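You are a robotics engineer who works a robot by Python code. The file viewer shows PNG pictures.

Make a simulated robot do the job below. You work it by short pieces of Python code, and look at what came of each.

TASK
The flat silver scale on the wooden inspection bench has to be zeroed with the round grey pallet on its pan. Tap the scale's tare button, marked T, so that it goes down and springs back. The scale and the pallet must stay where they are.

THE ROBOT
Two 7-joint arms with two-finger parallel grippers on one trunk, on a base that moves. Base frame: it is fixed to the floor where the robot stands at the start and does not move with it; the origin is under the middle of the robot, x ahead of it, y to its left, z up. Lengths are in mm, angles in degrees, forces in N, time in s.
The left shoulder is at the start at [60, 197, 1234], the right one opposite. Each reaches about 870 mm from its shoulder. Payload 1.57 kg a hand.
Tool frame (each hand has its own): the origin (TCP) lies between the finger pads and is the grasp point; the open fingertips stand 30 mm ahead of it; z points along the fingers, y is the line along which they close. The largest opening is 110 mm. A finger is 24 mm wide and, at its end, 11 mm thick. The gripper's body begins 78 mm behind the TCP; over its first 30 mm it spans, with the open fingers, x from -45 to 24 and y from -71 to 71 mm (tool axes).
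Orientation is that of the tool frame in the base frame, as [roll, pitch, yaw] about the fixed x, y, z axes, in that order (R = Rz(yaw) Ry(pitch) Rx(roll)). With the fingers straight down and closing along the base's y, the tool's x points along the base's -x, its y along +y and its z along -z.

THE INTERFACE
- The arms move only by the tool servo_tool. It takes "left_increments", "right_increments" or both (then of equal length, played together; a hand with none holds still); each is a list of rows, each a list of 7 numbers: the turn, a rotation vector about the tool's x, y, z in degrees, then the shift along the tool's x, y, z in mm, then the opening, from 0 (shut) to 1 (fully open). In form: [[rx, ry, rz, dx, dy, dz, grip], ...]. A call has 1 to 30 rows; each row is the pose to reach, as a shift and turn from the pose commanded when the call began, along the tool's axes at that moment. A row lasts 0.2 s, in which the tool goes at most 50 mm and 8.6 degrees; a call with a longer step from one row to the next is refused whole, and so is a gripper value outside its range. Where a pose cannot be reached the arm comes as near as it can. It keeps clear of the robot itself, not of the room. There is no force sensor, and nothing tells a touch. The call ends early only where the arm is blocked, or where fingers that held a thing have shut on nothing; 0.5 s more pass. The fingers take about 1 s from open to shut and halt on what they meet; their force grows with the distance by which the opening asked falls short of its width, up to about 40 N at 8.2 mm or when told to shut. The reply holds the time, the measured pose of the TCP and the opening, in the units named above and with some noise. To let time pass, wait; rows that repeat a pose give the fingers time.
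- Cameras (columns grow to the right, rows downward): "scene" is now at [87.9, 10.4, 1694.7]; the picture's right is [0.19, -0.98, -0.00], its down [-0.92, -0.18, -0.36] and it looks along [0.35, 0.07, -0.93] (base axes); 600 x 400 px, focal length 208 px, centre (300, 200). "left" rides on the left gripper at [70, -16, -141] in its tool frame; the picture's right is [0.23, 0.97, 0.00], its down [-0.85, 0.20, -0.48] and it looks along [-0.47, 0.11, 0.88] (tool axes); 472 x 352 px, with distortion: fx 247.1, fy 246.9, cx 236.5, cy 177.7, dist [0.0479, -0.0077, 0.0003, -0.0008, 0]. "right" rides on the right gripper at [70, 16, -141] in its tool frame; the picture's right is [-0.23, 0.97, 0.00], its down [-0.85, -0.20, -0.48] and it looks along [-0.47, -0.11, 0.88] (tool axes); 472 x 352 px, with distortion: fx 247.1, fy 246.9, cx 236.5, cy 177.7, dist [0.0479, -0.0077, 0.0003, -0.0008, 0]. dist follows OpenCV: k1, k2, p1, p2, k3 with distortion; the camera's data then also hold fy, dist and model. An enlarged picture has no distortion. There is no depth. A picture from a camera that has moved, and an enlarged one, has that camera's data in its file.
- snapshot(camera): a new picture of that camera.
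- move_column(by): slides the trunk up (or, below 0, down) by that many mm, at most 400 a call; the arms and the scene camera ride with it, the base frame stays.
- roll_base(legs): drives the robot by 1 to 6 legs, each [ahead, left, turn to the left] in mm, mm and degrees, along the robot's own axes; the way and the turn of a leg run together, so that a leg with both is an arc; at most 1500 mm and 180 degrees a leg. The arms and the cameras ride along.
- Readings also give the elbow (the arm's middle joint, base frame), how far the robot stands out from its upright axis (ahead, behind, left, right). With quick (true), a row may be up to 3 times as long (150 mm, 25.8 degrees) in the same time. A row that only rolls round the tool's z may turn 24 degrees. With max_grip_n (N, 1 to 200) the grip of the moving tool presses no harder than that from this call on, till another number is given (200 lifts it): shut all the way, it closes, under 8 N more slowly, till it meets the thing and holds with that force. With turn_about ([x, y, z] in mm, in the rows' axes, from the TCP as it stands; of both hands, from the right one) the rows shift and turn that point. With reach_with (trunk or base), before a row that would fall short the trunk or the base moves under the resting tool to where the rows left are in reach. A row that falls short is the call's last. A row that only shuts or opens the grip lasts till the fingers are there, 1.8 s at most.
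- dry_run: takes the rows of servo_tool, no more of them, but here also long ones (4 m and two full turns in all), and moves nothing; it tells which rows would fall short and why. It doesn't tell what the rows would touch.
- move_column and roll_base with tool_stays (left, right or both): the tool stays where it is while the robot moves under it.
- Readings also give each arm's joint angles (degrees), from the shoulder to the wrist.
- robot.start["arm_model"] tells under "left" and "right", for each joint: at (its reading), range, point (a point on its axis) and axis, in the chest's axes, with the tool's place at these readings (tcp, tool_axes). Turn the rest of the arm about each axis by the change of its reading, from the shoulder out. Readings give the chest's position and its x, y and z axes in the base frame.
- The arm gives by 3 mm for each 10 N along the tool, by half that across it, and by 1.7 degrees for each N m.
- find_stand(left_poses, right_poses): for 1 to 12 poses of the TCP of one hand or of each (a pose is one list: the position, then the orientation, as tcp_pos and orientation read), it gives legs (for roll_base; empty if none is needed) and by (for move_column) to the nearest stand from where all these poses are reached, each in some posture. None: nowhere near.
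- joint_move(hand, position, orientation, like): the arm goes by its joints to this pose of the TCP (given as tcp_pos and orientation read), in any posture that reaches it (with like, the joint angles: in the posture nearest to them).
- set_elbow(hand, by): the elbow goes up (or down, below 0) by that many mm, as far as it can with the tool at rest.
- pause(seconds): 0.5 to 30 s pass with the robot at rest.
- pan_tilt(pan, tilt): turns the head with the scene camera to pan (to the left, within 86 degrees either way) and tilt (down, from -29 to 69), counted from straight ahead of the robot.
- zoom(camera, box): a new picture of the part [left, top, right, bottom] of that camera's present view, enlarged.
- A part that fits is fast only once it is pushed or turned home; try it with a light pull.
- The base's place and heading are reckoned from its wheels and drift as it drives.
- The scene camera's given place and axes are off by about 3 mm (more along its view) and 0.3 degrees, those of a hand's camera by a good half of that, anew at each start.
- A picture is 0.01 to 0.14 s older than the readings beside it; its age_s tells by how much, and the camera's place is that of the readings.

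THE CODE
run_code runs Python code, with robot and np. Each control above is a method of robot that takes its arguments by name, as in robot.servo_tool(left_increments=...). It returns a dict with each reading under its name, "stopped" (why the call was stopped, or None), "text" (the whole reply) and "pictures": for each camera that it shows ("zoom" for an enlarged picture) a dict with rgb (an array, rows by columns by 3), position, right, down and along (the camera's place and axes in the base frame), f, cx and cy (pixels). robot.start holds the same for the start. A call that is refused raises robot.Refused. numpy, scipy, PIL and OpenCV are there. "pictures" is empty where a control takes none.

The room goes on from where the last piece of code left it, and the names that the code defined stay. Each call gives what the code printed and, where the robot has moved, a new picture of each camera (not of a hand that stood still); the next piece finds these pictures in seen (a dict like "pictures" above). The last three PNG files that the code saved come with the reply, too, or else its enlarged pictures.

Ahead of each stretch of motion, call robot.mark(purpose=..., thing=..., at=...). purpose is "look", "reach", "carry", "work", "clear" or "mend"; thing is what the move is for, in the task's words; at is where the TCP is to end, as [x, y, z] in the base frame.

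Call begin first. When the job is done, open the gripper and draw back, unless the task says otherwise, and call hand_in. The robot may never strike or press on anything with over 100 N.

Request:
begin()

```text
The code runs in /workdir/runs/start0.
t: 0.0
left_tcp_pos: [460.6, 149.4, 1127.7]
left_orientation: [180.0, -0.1, 180.0]
left_finger_gap: 110.1
left_joint angles: [-5.6, 17.4, 1.4, 107.4, -0.5, 55.2, 7.2]
left_elbow: [185.3, 185.4, 1519.6]
right_tcp_pos: [383.9, -234.7, 1103.0]
right_orientation: [-179.9, -0.1, -179.9]
right_finger_gap: 109.8
right_joint angles: [-0.1, 7.7, -7.2, 126.2, 1.3, 46.1, -7.9]
right_elbow: [139.0, -199.5, 1537.2]
trunk travel left (down, up): [-729.0, 261.0]
robot x, y, heading: [3.4, -0.7, 0.4]
stands out: [506.0, 289.0, 270.0, 306.0]
chest position: [1.9, -0.2, 1232.5]
chest axes: [[1.0, 0.0, -0.0018], [0.0, 1.0, 0.0002], [0.0018, -0.0002, 1.0]]
head pan, tilt: [11.1, 68.8]
at 0 s; pictures: scene, right, left
```

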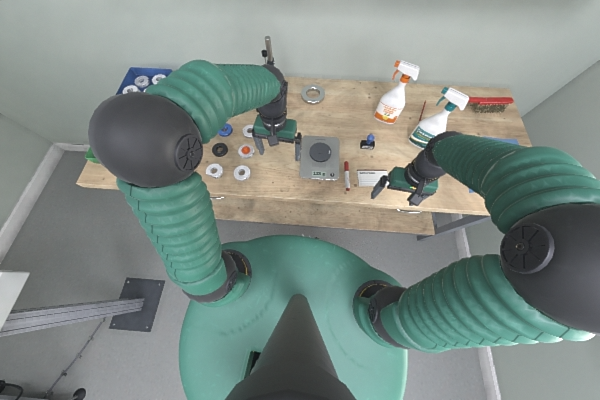

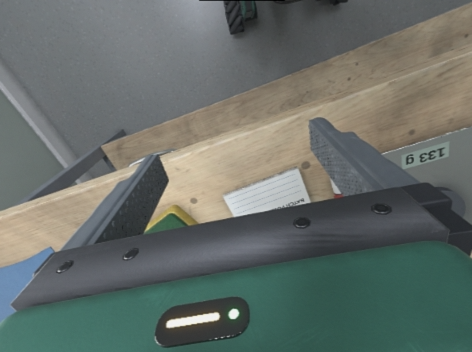

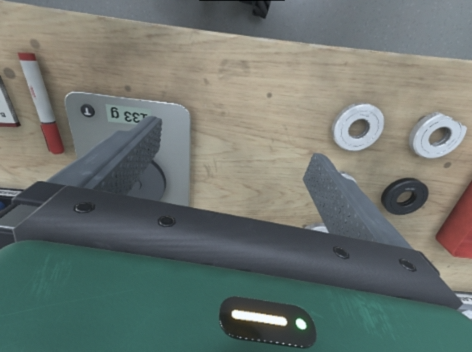

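```python
from PIL import Image
s=robot.start
for k,p in s['pictures'].items():
    print(k,{a:b for a,b in p.items() if a!='rgb'})
print(s['arm_model'])
z1=robot.zoom(camera='scene',box=[280,125,370,190])
z2=robot.zoom(camera='left',box=[50,75,150,150])
z3=robot.zoom(camera='right',box=[352,110,472,200])
for z in (z1,z2,z3):
    print({a:(b if a!='rgb' else b.shape) for a,b in z['pictures']['zoom'].items()})
```

```text
scene {'position': array([  87.9,   10.4, 1694.7]), 'right': array([ 1.931e-01, -9.812e-01, -6.000e-04]), 'down': array([-0.9152, -0.1799, -0.3607]), 'along': array([ 0.3538,  0.0702, -0.9327]), 'f': 207.8, 'cx': 300.0, 'cy': 200.0, 'age_s': 0.033}
right {'position': array([ 314.7, -218.5, 1244.2]), 'right': array([0.2276, 0.9737, 0.001 ]), 'down': array([ 0.8555, -0.2005,  0.4774]), 'along': array([ 0.4651, -0.1078, -0.8787]), 'f': 247.1, 'cx': 236.5, 'cy': 177.7, 'fy': 246.9, 'dist': array([ 0.0479, -0.0077,  0.0003, -0.0008,  0.    ]), 'model': 'radial', 'age_s': 0.021}
left {'position': array([ 391.5,  133.5, 1269.3]), 'right': array([-0.2285,  0.9735,  0.    ]), 'down': array([0.8561, 0.2009, 0.4762]), 'along': array([ 0.4636,  0.1089, -0.8793]), 'f': 247.1, 'cx': 236.5, 'cy': 177.7, 'fy': 246.9, 'dist': array([ 0.0479, -0.0077,  0.0003, -0.0008,  0.    ]), 'model': 'radial', 'age_s': 0.03}
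{'left': {'at': [-5.58, 17.42, 1.36, 107.36, -0.5, 55.18, 7.16], 'range': [[-129.0, 129.0], [-18.0, 155.0], [-147.0, 147.0], [2.0, 147.0], [-164.0, 164.0], [-115.0, 115.0], [-172.0, 172.0]], 'point': [[57.9, 197.5, -99.0], [57.7, 197.5, 1.0], [85.3, 194.8, 90.0], [183.3, 184.4, 287.0], [284.2, 172.1, 259.9], [455.9, 150.5, 140.2], [456.1, 150.5, 70.2]], 'axis': [[-0.0018, 0.0002, 1.0], [0.0972, 0.9953, -0.0001], [-0.2961, 0.0289, -0.9547], [0.1196, 0.9928, -0.0071], [-0.8161, 0.1024, 0.5688], [0.1246, 0.9922, 0.0], [-0.0027, 0.0003, 1.0]], 'slides': [False, False, False, False, False, False, False], 'tcp': [456.5, 150.4, -102.8], 'tool_axes': [[-1.0, 0.0, -0.0027], [0.0, 1.0, -0.0003], [0.0027, -0.0003, -1.0]]}, 'right': {'at': [-0.13, 7.7, -7.18, 126.24, 1.35, 46.08, -7.92], 'range': [[-129.0, 129.0], [-18.0, 155.0], [-147.0, 147.0], [2.0, 147.0], [-164.0, 164.0], [-115.0, 115.0], [-172.0, 172.0]], 'point': [[57.9, -196.9, -98.9], [57.7, -196.9, 1.1], [70.0, -196.8, 93.5], [133.7, -201.1, 304.4], [228.9, -213.5, 261.5], [379.4, -234.4, 116.0], [379.6, -234.4, 46.0]], 'axis': [[0.0018, -0.0002, -1.0], [-0.0022, 1.0, -0.0003], [0.1322, 0.0005, 0.9912], [0.1216, 0.9924, -0.0168], [0.7153, -0.0994, -0.6917], [0.1378, 0.9905, 0.0002], [0.0027, -0.0001, -1.0]], 'slides': [False, False, False, False, False, False, False], 'tcp': [380.1, -234.4, -127.0], 'tool_axes': [[-1.0, 0.0, -0.0027], [0.0, 1.0, -0.0001], [0.0027, -0.0001, -1.0]]}}
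{'position': array([  87.9,   10.4, 1694.7]), 'right': array([ 1.931e-01, -9.812e-01, -6.000e-04]), 'down': array([-0.9152, -0.1799, -0.3607]), 'along': array([ 0.3538,  0.0702, -0.9327]), 'f': 1278.6, 'cx': 146.2, 'cy': 461.5, 'age_s': 0.033, 'rgb': (400, 600, 3)}
{'position': array([ 391.5,  133.5, 1269.3]), 'right': array([-0.2285,  0.9735,  0.    ]), 'down': array([0.8561, 0.2009, 0.4762]), 'along': array([ 0.4636,  0.1089, -0.8793]), 'f': 1164.9, 'cx': 865.6, 'cy': 478.2, 'age_s': 0.03, 'rgb': (351, 472, 3)}
{'position': array([ 314.7, -218.5, 1244.2]), 'right': array([0.2276, 0.9737, 0.001 ]), 'down': array([ 0.8555, -0.2005,  0.4774]), 'along': array([ 0.4651, -0.1078, -0.8787]), 'f': 973.5, 'cx': -438.1, 'cy': 263.8, 'age_s': 0.021, 'rgb': (351, 472, 3)}
at 0 s; pictures: 002_zoom.png, 003_zoom.png, 004_zoom.png
```

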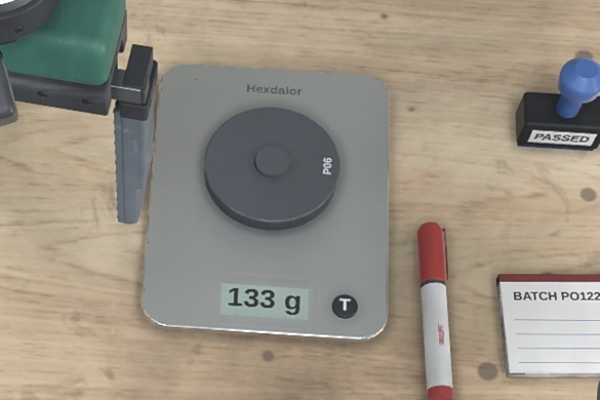

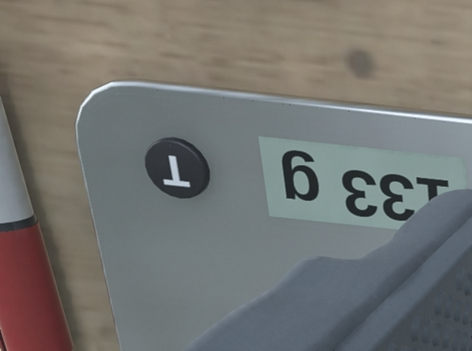

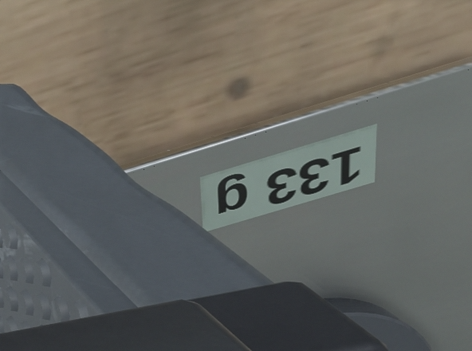

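```python
def ray(p,u,v):
    d=p['along']+p['right']*(u-p['cx'])/p['f']+p['down']*(v-p['cy'])/p.get('fy',p['f'])
    return np.array(p['position']),d/np.linalg.norm(d)
def tri(rs):
    A=np.zeros((3,3));b=np.zeros(3)
    for o,d in rs:
        M=np.eye(3)-np.outer(d,d);A+=M;b+=M@o
    x=np.linalg.solve(A,b)
    return x.round(1),[round(float(np.linalg.norm(np.cross(x-o,d))),1) for o,d in rs]
S,L,R=[z['pictures']['zoom'] for z in (z1,z2,z3)]
print('T',tri([ray(S,344.5,305.5),ray(L,176,168)]))
print('disp near right',tri([ray(S,307.5,320.5),ray(L,258.5,136.5),ray(R,200.5,178)]))
print('disp far right',tri([ray(S,308.5,288),ray(L,269,216),ray(R,205,231)]))
print('disp near left',tri([ray(S,220.5,315),ray(R,377,124)]))
print('disp far left',tri([ray(S,222,283),ray(R,374.5,181)]))
print('knot',tri([ray(S,268,355.5),ray(L,359,63),ray(R,238,88)]))
print('LR', tri([ray(L,258.5,136.5),ray(R,200.5,178)]),tri([ray(L,269,216),ray(R,205,231)]),tri([ray(L,359,63),ray(R,238,88)]))
z4=robot.zoom(camera='left',box=[62,90,122,135])
z5=robot.zoom(camera='scene',box=[230,70,470,230])
```

```text
T (array([515.6, -41.7, 929.6]), [1.1, 1.1])
disp near right (array([505.7, -22.2, 917.4]), [3.3, 2.1, 1.5])
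disp far right (array([529.3, -19. , 918.1]), [3.1, 2.1, 1.5])
disp near left (array([501.3,  40.1, 911.6]), [0.6, 0.6])
disp far left (array([525.8,  43.4, 911. ]), [0.1, 0.1])
knot (array([ 4.826e+02, -4.000e-01,  8.991e+02]), [3.4, 2.2, 1.5])
LR (array([505.7, -24.1, 918.2]), [0.0, 0.0]) (array([529. , -21. , 918.5]), [0.5, 0.5]) (array([482.2,  -2.5, 899.7]), [0.1, 0.1])
at 0 s; pictures: 005_zoom.png, 006_zoom.png
```

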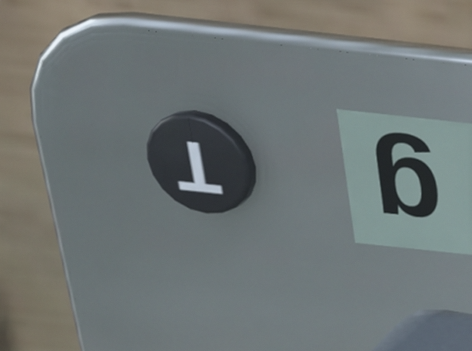

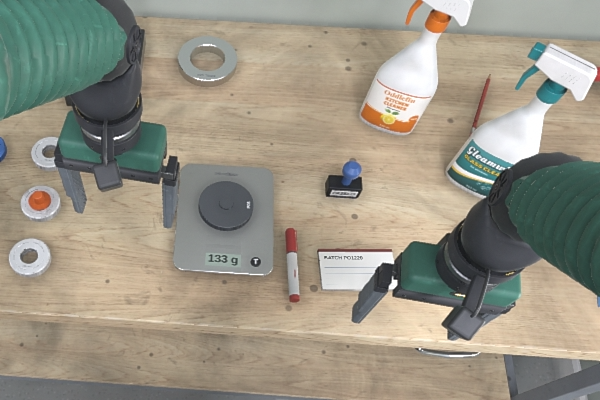

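```python
from scipy.spatial.transform import Rotation as Rot
def atz(r,z):
    o,d=r; return (o+d*(z-o[2])/d[2]).round(1)
L4=z4['pictures']['zoom']
for z in (918,921,924):
    print(z,atz(ray(L4,198,166),z),atz(ray(S,344.5,305.5),z))
print([atz(ray(L4,*q),921) for q in [(147,153),(248,178),(185,116),(210,213)]])
z6=robot.zoom(camera='right',box=[280,105,400,195])
z7=robot.zoom(camera='left',box=[280,140,400,230])
def Rm(o): return Rot.from_euler('xyz',o,degrees=True)
def rows_to(pos,ori,tpos,tori,n,g0,g1,ease=True):
    R0=Rm(ori);rv=(R0.inv()*Rm(tori)).as_rotvec(degrees=True);d=R0.inv().apply(np.array(tpos)-np.array(pos))
    out=[]
    for i in range(1,n+1):
        t=i/n;u=t*t*(3-2*t) if ease else t
        out.append([*map(float,rv*u),*map(float,d*u),float(g0+(g1-g0)*min(1,t*1.4))])
    return out
rows=rows_to(s['right_tcp_pos'],s['right_orientation'],[519,-46,985],[180,0,180],10,1,0)
print(robot.dry_run(right_increments=rows)['text'])
```

```text
918 [521.7 -48.6 918. ] [520.8 -42.1 918. ]
921 [520.6 -47.  921. ] [519.2 -41.9 921. ]
924 [519.5 -45.5 924. ] [517.5 -41.7 924. ]
[array([520.3, -55.8, 921. ]), array([520.8, -38.4, 921. ]), array([512.1, -48.9, 921. ]), array([528.9, -45.3, 921. ])]
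every row is in reach
at 0 s; pictures: scene, 007_zoom.png, 008_zoom.png
```

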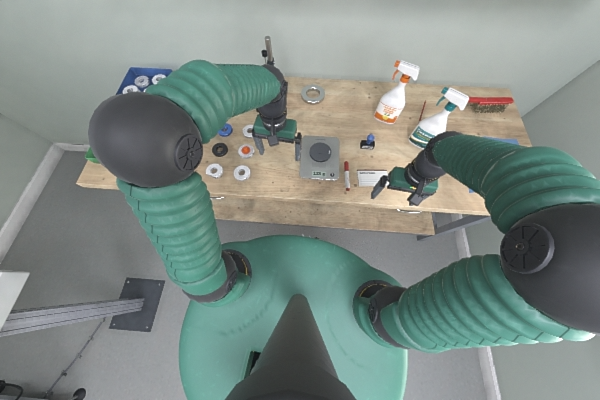

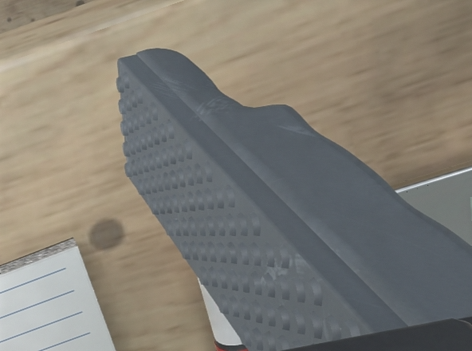

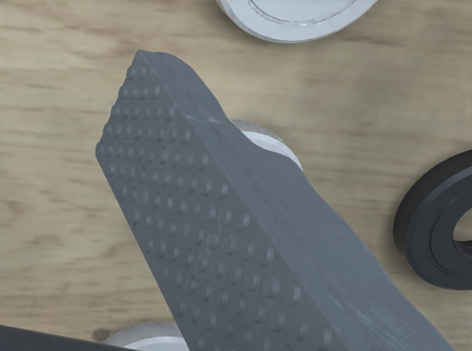

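```python
robot.mark(purpose='reach',thing="the scale's tare button",at=[519,-45,981])
rows=rows_to(s['right_tcp_pos'],s['right_orientation'],[519,-45,981],[180,0,180],10,1,0)
r=robot.servo_tool(right_increments=rows)
print(r['text'])
a=robot.zoom(camera='right',box=[176,100,296,190])
b=robot.zoom(camera='left',box=[30,70,150,160])
c=robot.zoom(camera='scene',box=[290,135,390,202])
```

```text
t: 3.0
left_tcp_pos: [461.8, 149.2, 1127.2]
left_orientation: [180.0, -0.1, 180.0]
left_finger_gap: 110.1
left_joint angles: [-5.6, 17.3, 1.4, 107.4, -0.5, 55.3, 7.2]
left_elbow: [185.3, 185.4, 1519.6]
right_tcp_pos: [519.8, -43.0, 984.8]
right_orientation: [180.0, 0.0, 180.0]
right_finger_gap: 0.0
right_joint angles: [-19.6, 44.5, -1.5, 92.3, 1.7, 43.1, 17.4]
right_elbow: [292.0, -117.2, 1430.6]
right joints allow a turn about the tool's z of: [50.0, -230.0]
trunk travel left (down, up): [-729.0, 261.0]
robot x, y, heading: [3.4, -0.7, 0.4]
stands out: [571.0, 289.0, 271.0, 282.0]
chest position: [1.7, 0.1, 1233.9]
chest axes: [[1.0, 0.0, -0.0025], [0.0, 1.0, -0.0005], [0.0025, 0.0005, 1.0]]
head pan, tilt: [11.1, 68.8]
at 3 s; pictures: scene, right, 012_zoom.png, 013_zoom.png, 014_zoom.png
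```

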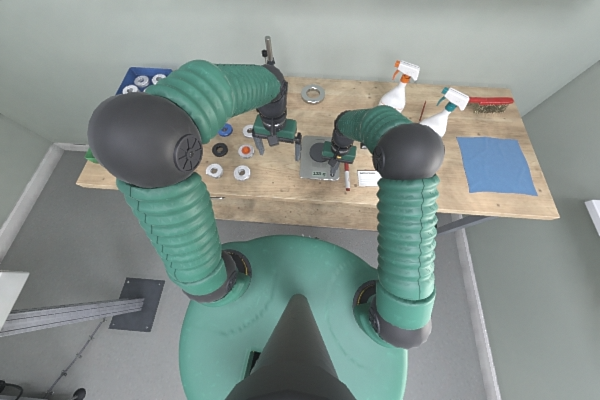

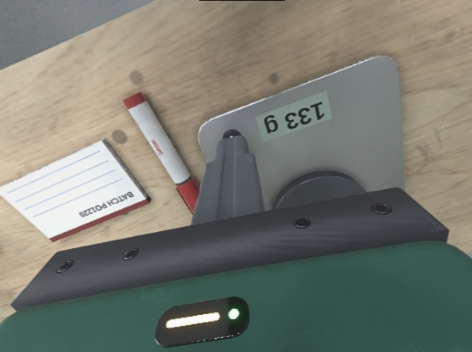

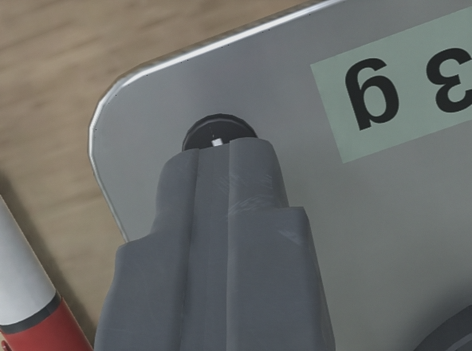

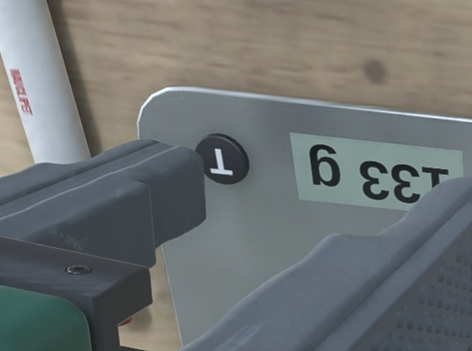

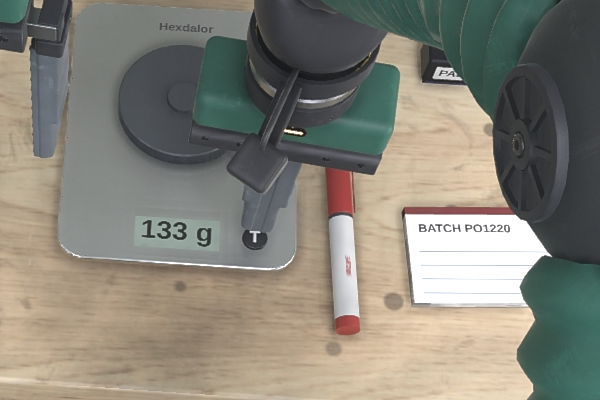

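```python
print(a['text'])
A=a['pictures']['zoom'];B=b['pictures']['zoom'];C=c['pictures']['zoom']
for P in (A,B,C): print({k:v for k,v in P.items() if k!='rgb'})
print('near right',tri([ray(A,310.5,65),ray(B,289.5,132)]),tri([ray(A,310.5,65),ray(R,200.5,178)]),tri([ray(A,310.5,65),ray(L,258.5,136.5),ray(R,200.5,178)]))
print('far right',tri([ray(A,343,163.5),ray(B,298,198)]),tri([ray(A,343,163.5),ray(R,205,231)]),tri([ray(A,343,163.5),ray(L,269,216),ray(R,205,231)]))
print('T foot',tri([ray(A,217,139),ray(B,217.5,149)]),tri([ray(A,217,139),ray(L4,193,142)]))
a2=robot.zoom(camera='right',box=[202,110,282,170])
b2=robot.zoom(camera='left',box=[45,85,125,145])
for i in range(4):
    q=robot.snapshot(camera='right');print(q.get('right_tcp_pos'),q['pictures']['right']['position'])
Image.fromarray(a2['pictures']['zoom']['rgb']).resize((944,702),Image.LANCZOS).save('a2.png')
Image.fromarray(b2['pictures']['zoom']['rgb']).resize((944,702),Image.LANCZOS).save('b2.png')
```

```text
3.91 times; it has an f, cx and cy of its own
{'position': array([ 450. ,  -27. , 1125.5]), 'right': array([0.2304, 0.9731, 0.0023]), 'down': array([ 0.8552, -0.2036,  0.4766]), 'along': array([ 0.4643, -0.1079, -0.8791]), 'f': 965.8, 'cx': 237.6, 'cy': 302.5, 'age_s': 0.044}
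{'position': array([ 391.7,  134.4, 1270. ]), 'right': array([-0.2268,  0.9739, -0.0014]), 'down': array([0.8561, 0.2001, 0.4764]), 'along': array([ 0.4643,  0.1069, -0.8792]), 'f': 973.5, 'cx': 798.7, 'cy': 418.6, 'age_s': 0.02}
{'position': array([  89. ,   11.6, 1694.6]), 'right': array([ 0.1931, -0.9812,  0.    ]), 'down': array([-0.9154, -0.1802, -0.36  ]), 'along': array([ 0.3532,  0.0696, -0.9329]), 'f': 1240.4, 'cx': 61.2, 'cy': 388.1, 'age_s': 0.022}
near right (array([505.5, -23.8, 920.7]), [0.3, 0.3]) (array([506.5, -23.6, 917.2]), [0.3, 0.3]) (array([506. , -24. , 918.1]), [0.5, 0.3, 0.2])
far right (array([528.8, -21. , 921.1]), [0.2, 0.2]) (array([529.7, -20.7, 917.7]), [0.7, 0.7]) (array([529.3, -21. , 918.5]), [0.7, 0.2, 0.8])
T foot (array([515.7, -46.7, 924.8]), [0.1, 0.1]) (array([516.2, -46.9, 922.6]), [0.3, 0.3])
None [ 450.   -27.  1125.5]
None [ 450.   -27.  1125.5]
None [ 450.   -27.  1125.5]
None [ 450.   -27.  1125.5]
at 3 s; pictures: a2.png, b2.png
```

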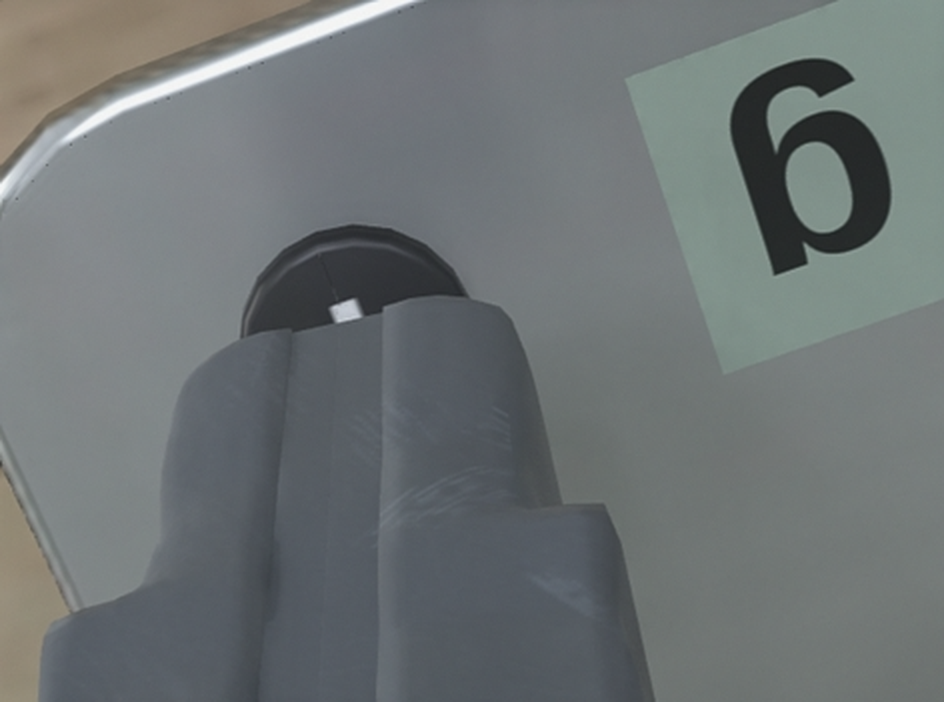

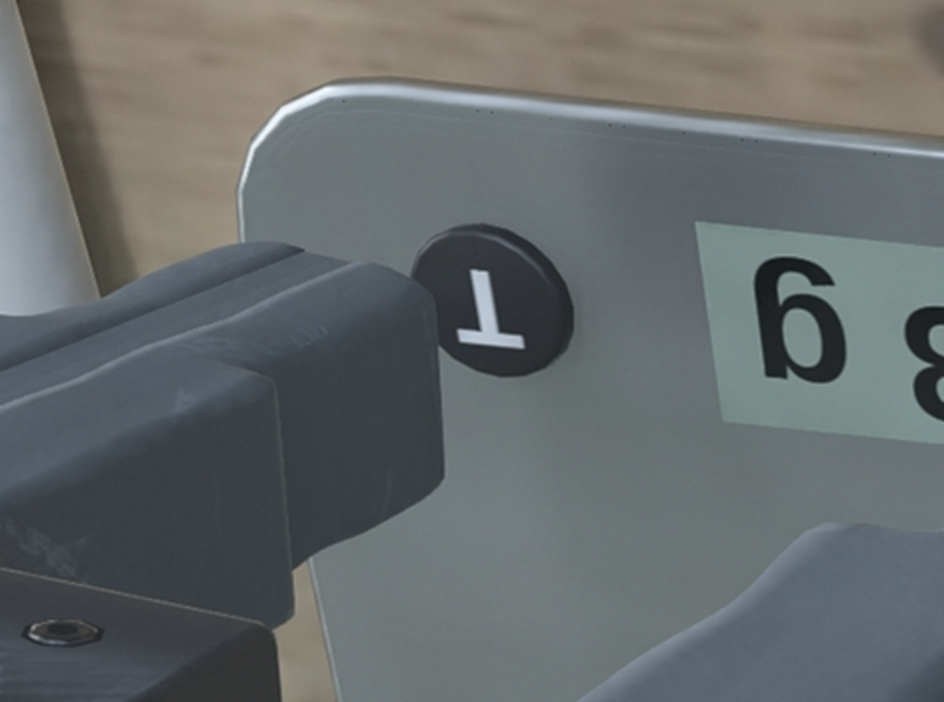

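```python
A2=a2['pictures']['zoom'];B2=b2['pictures']['zoom']
def t2(p,q): return tri([ray(A2,p[0]/2,p[1]/2),ray(B2,q[0]/2,q[1]/2)])
print('tip1',t2((384,308),(353,262)))
print('tip2',t2((291,330),(305,251)))
print('Tfoot',t2((343,301),(478,270)))
print('disp',t2((626,79),(695,222)),t2((724,374),(723,421)))
print('centre',atz(ray(B2,486/2,303/2),924.5))
```

```text
tip1 (array([505.1, -41.1, 959.9]), [0.1, 0.1])
tip2 (array([505.8, -47.1, 957.9]), [0.1, 0.1])
Tfoot (array([515.7, -46.9, 924.6]), [0.1, 0.1])
disp (array([505.6, -23.8, 920.6]), [0.2, 0.2]) (array([529.2, -21. , 920.4]), [0.1, 0.1])
centre [519.4 -46.2 924.5]
at 3 s; pictures: none, as the robot has not moved
```

```python
robot.mark(purpose='work',thing="the scale's tare button",at=[521,-45.3,947.5])
zs=[9,20,28,32.5,35.5,37.5,37.5,31,15,0]
rows=[[0,0,0,-1.3*min(1,(i+1)/2),-2.3*min(1,(i+1)/2),z,0] for i,z in enumerate(zs)]
r=robot.servo_tool(right_increments=rows)
print(r['text'])
a=robot.zoom(camera='right',box=[190,50,410,215])
b=robot.zoom(camera='left',box=[45,85,125,145])
c=robot.zoom(camera='scene',box=[290,135,390,202])
```

```text
t: 5.5
left_tcp_pos: [461.8, 149.2, 1127.2]
left_orientation: [180.0, -0.1, 180.0]
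left_finger_gap: 110.1
left_joint angles: [-5.6, 17.3, 1.4, 107.4, -0.5, 55.3, 7.2]
left_elbow: [185.3, 185.4, 1519.6]
right_tcp_pos: [520.2, -48.8, 983.8]
right_orientation: [180.0, 0.0, 180.0]
right_finger_gap: 0.0
right_joint angles: [-19.0, 44.6, -1.5, 92.3, 1.7, 43.0, 16.9]
right_elbow: [289.2, -120.8, 1428.7]
right joints allow a turn about the tool's z of: [60.0, -230.0]
trunk travel left (down, up): [-729.0, 261.0]
robot x, y, heading: [3.4, -0.7, 0.4]
stands out: [572.0, 289.0, 271.0, 282.0]
chest position: [1.7, -0.0, 1233.9]
chest axes: [[1.0, 0.0, -0.0025], [0.0, 1.0, -0.0004], [0.0025, 0.0004, 1.0]]
head pan, tilt: [11.1, 68.8]
at 6 s; pictures: scene, right, 023_zoom.png, 024_zoom.png, 025_zoom.png
```

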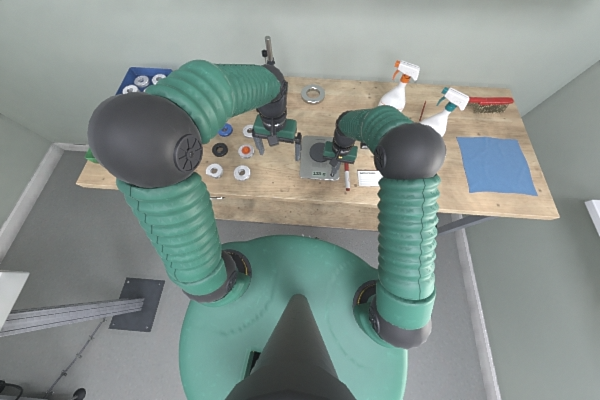

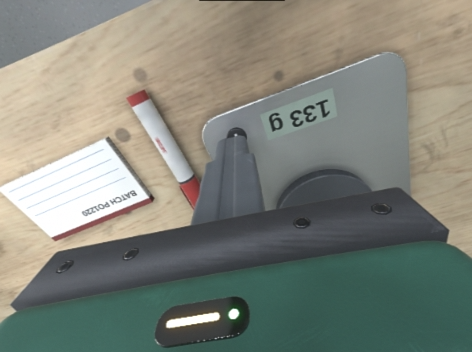

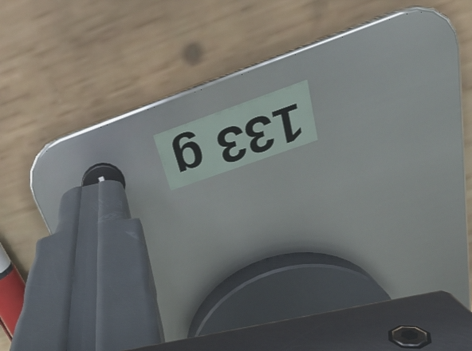

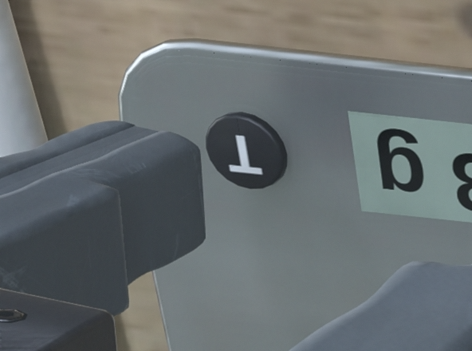

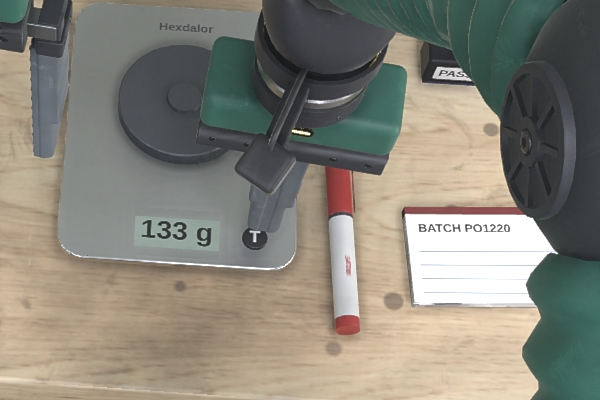

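```python
r=robot.pause(seconds=1.5)
print(r['right_tcp_pos'],r['right_orientation'])
a2=robot.zoom(camera='right',box=[202,110,282,170])
b2=robot.zoom(camera='left',box=[45,85,125,145])
c=robot.zoom(camera='scene',box=[290,135,390,202])
Image.fromarray(a2['pictures']['zoom']['rgb']).resize((944,702),Image.LANCZOS).save('a2.png')
Image.fromarray(b2['pictures']['zoom']['rgb']).resize((944,702),Image.LANCZOS).save('b2.png')
Image.fromarray(c['pictures']['zoom']['rgb']).save('c.png')
```

```text
[520.0, -48.8, 983.6] [180.0, -0.1, 180.0]
at 7 s; pictures: scene, a2.png, b2.png, c.png
```

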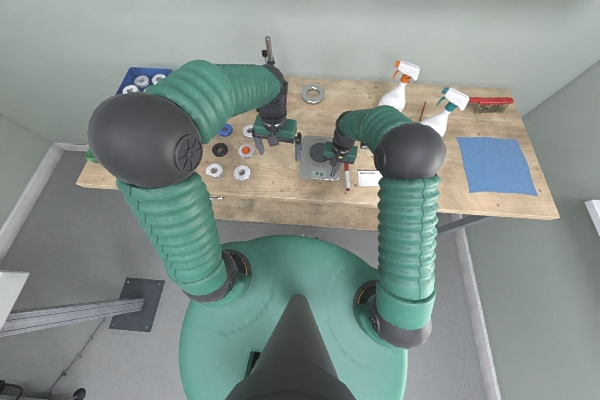

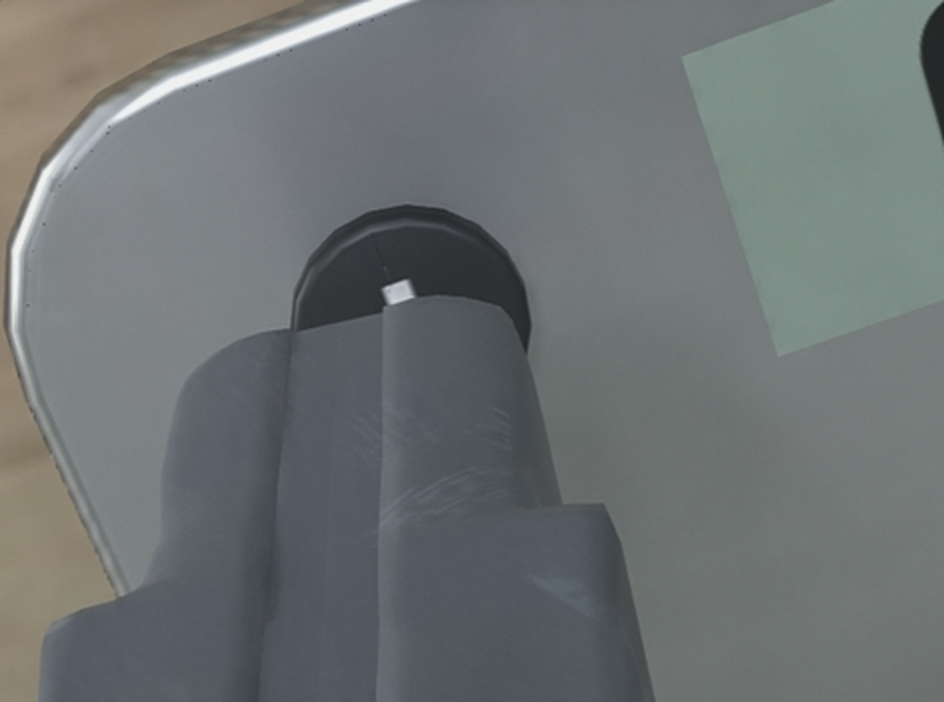

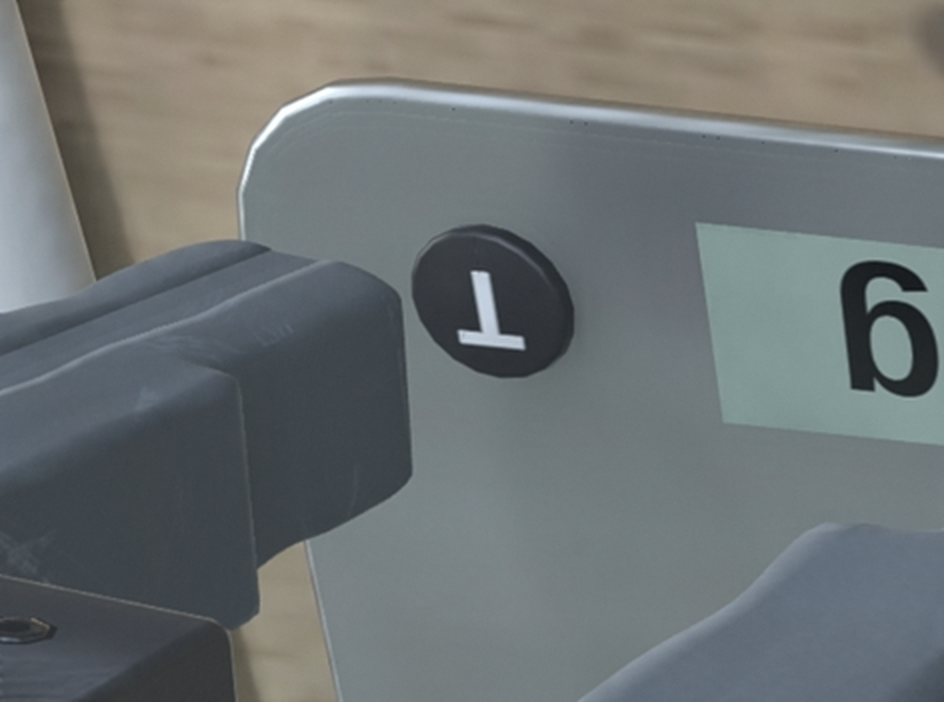

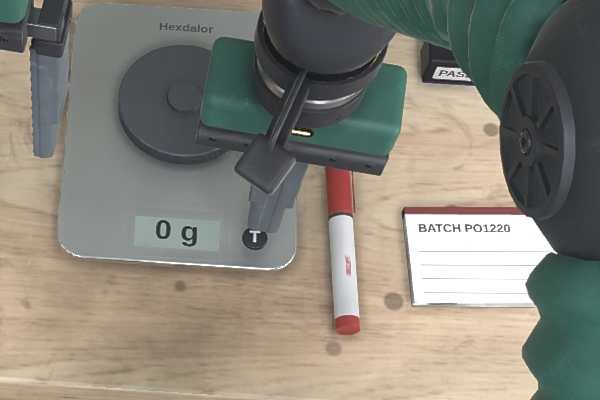

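```python
tgt=[460,-150,1100]
robot.mark(purpose='clear',thing="the scale's tare button",at=tgt)
rows=rows_to(r['right_tcp_pos'],r['right_orientation'],tgt,r['right_orientation'],8,0,1)
for i,row in enumerate(rows): row[6]=min(1.0,i/6)
r=robot.servo_tool(right_increments=rows)
print(r['right_tcp_pos'],r['right_finger_gap'],r['stopped'])
c=robot.zoom(camera='scene',box=[280,125,370,190])
```

```text
[460.2, -150.1, 1098.4] 109.5 None
at 9 s; pictures: scene, right, 033_zoom.png
```

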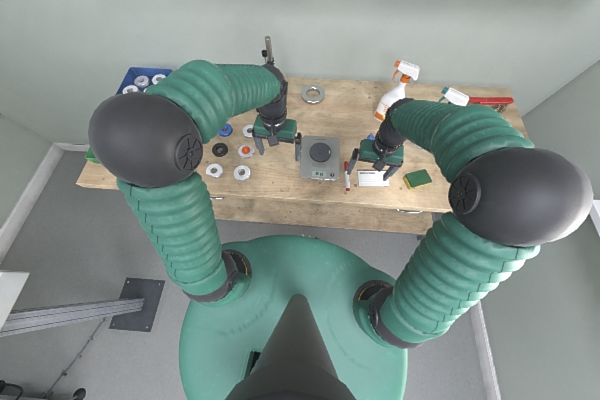

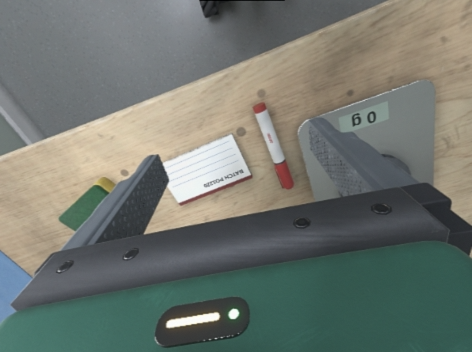

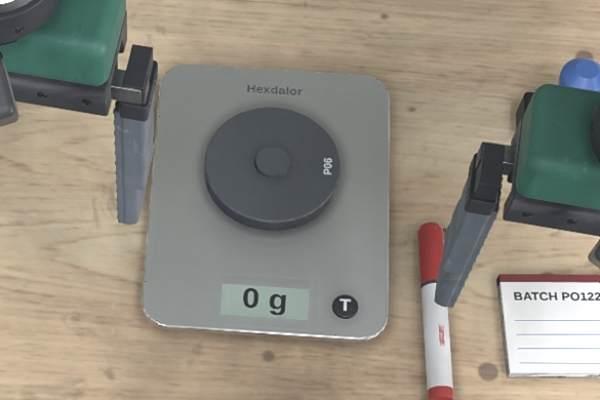

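Request:
hand_in()

```text
Handed in.
```

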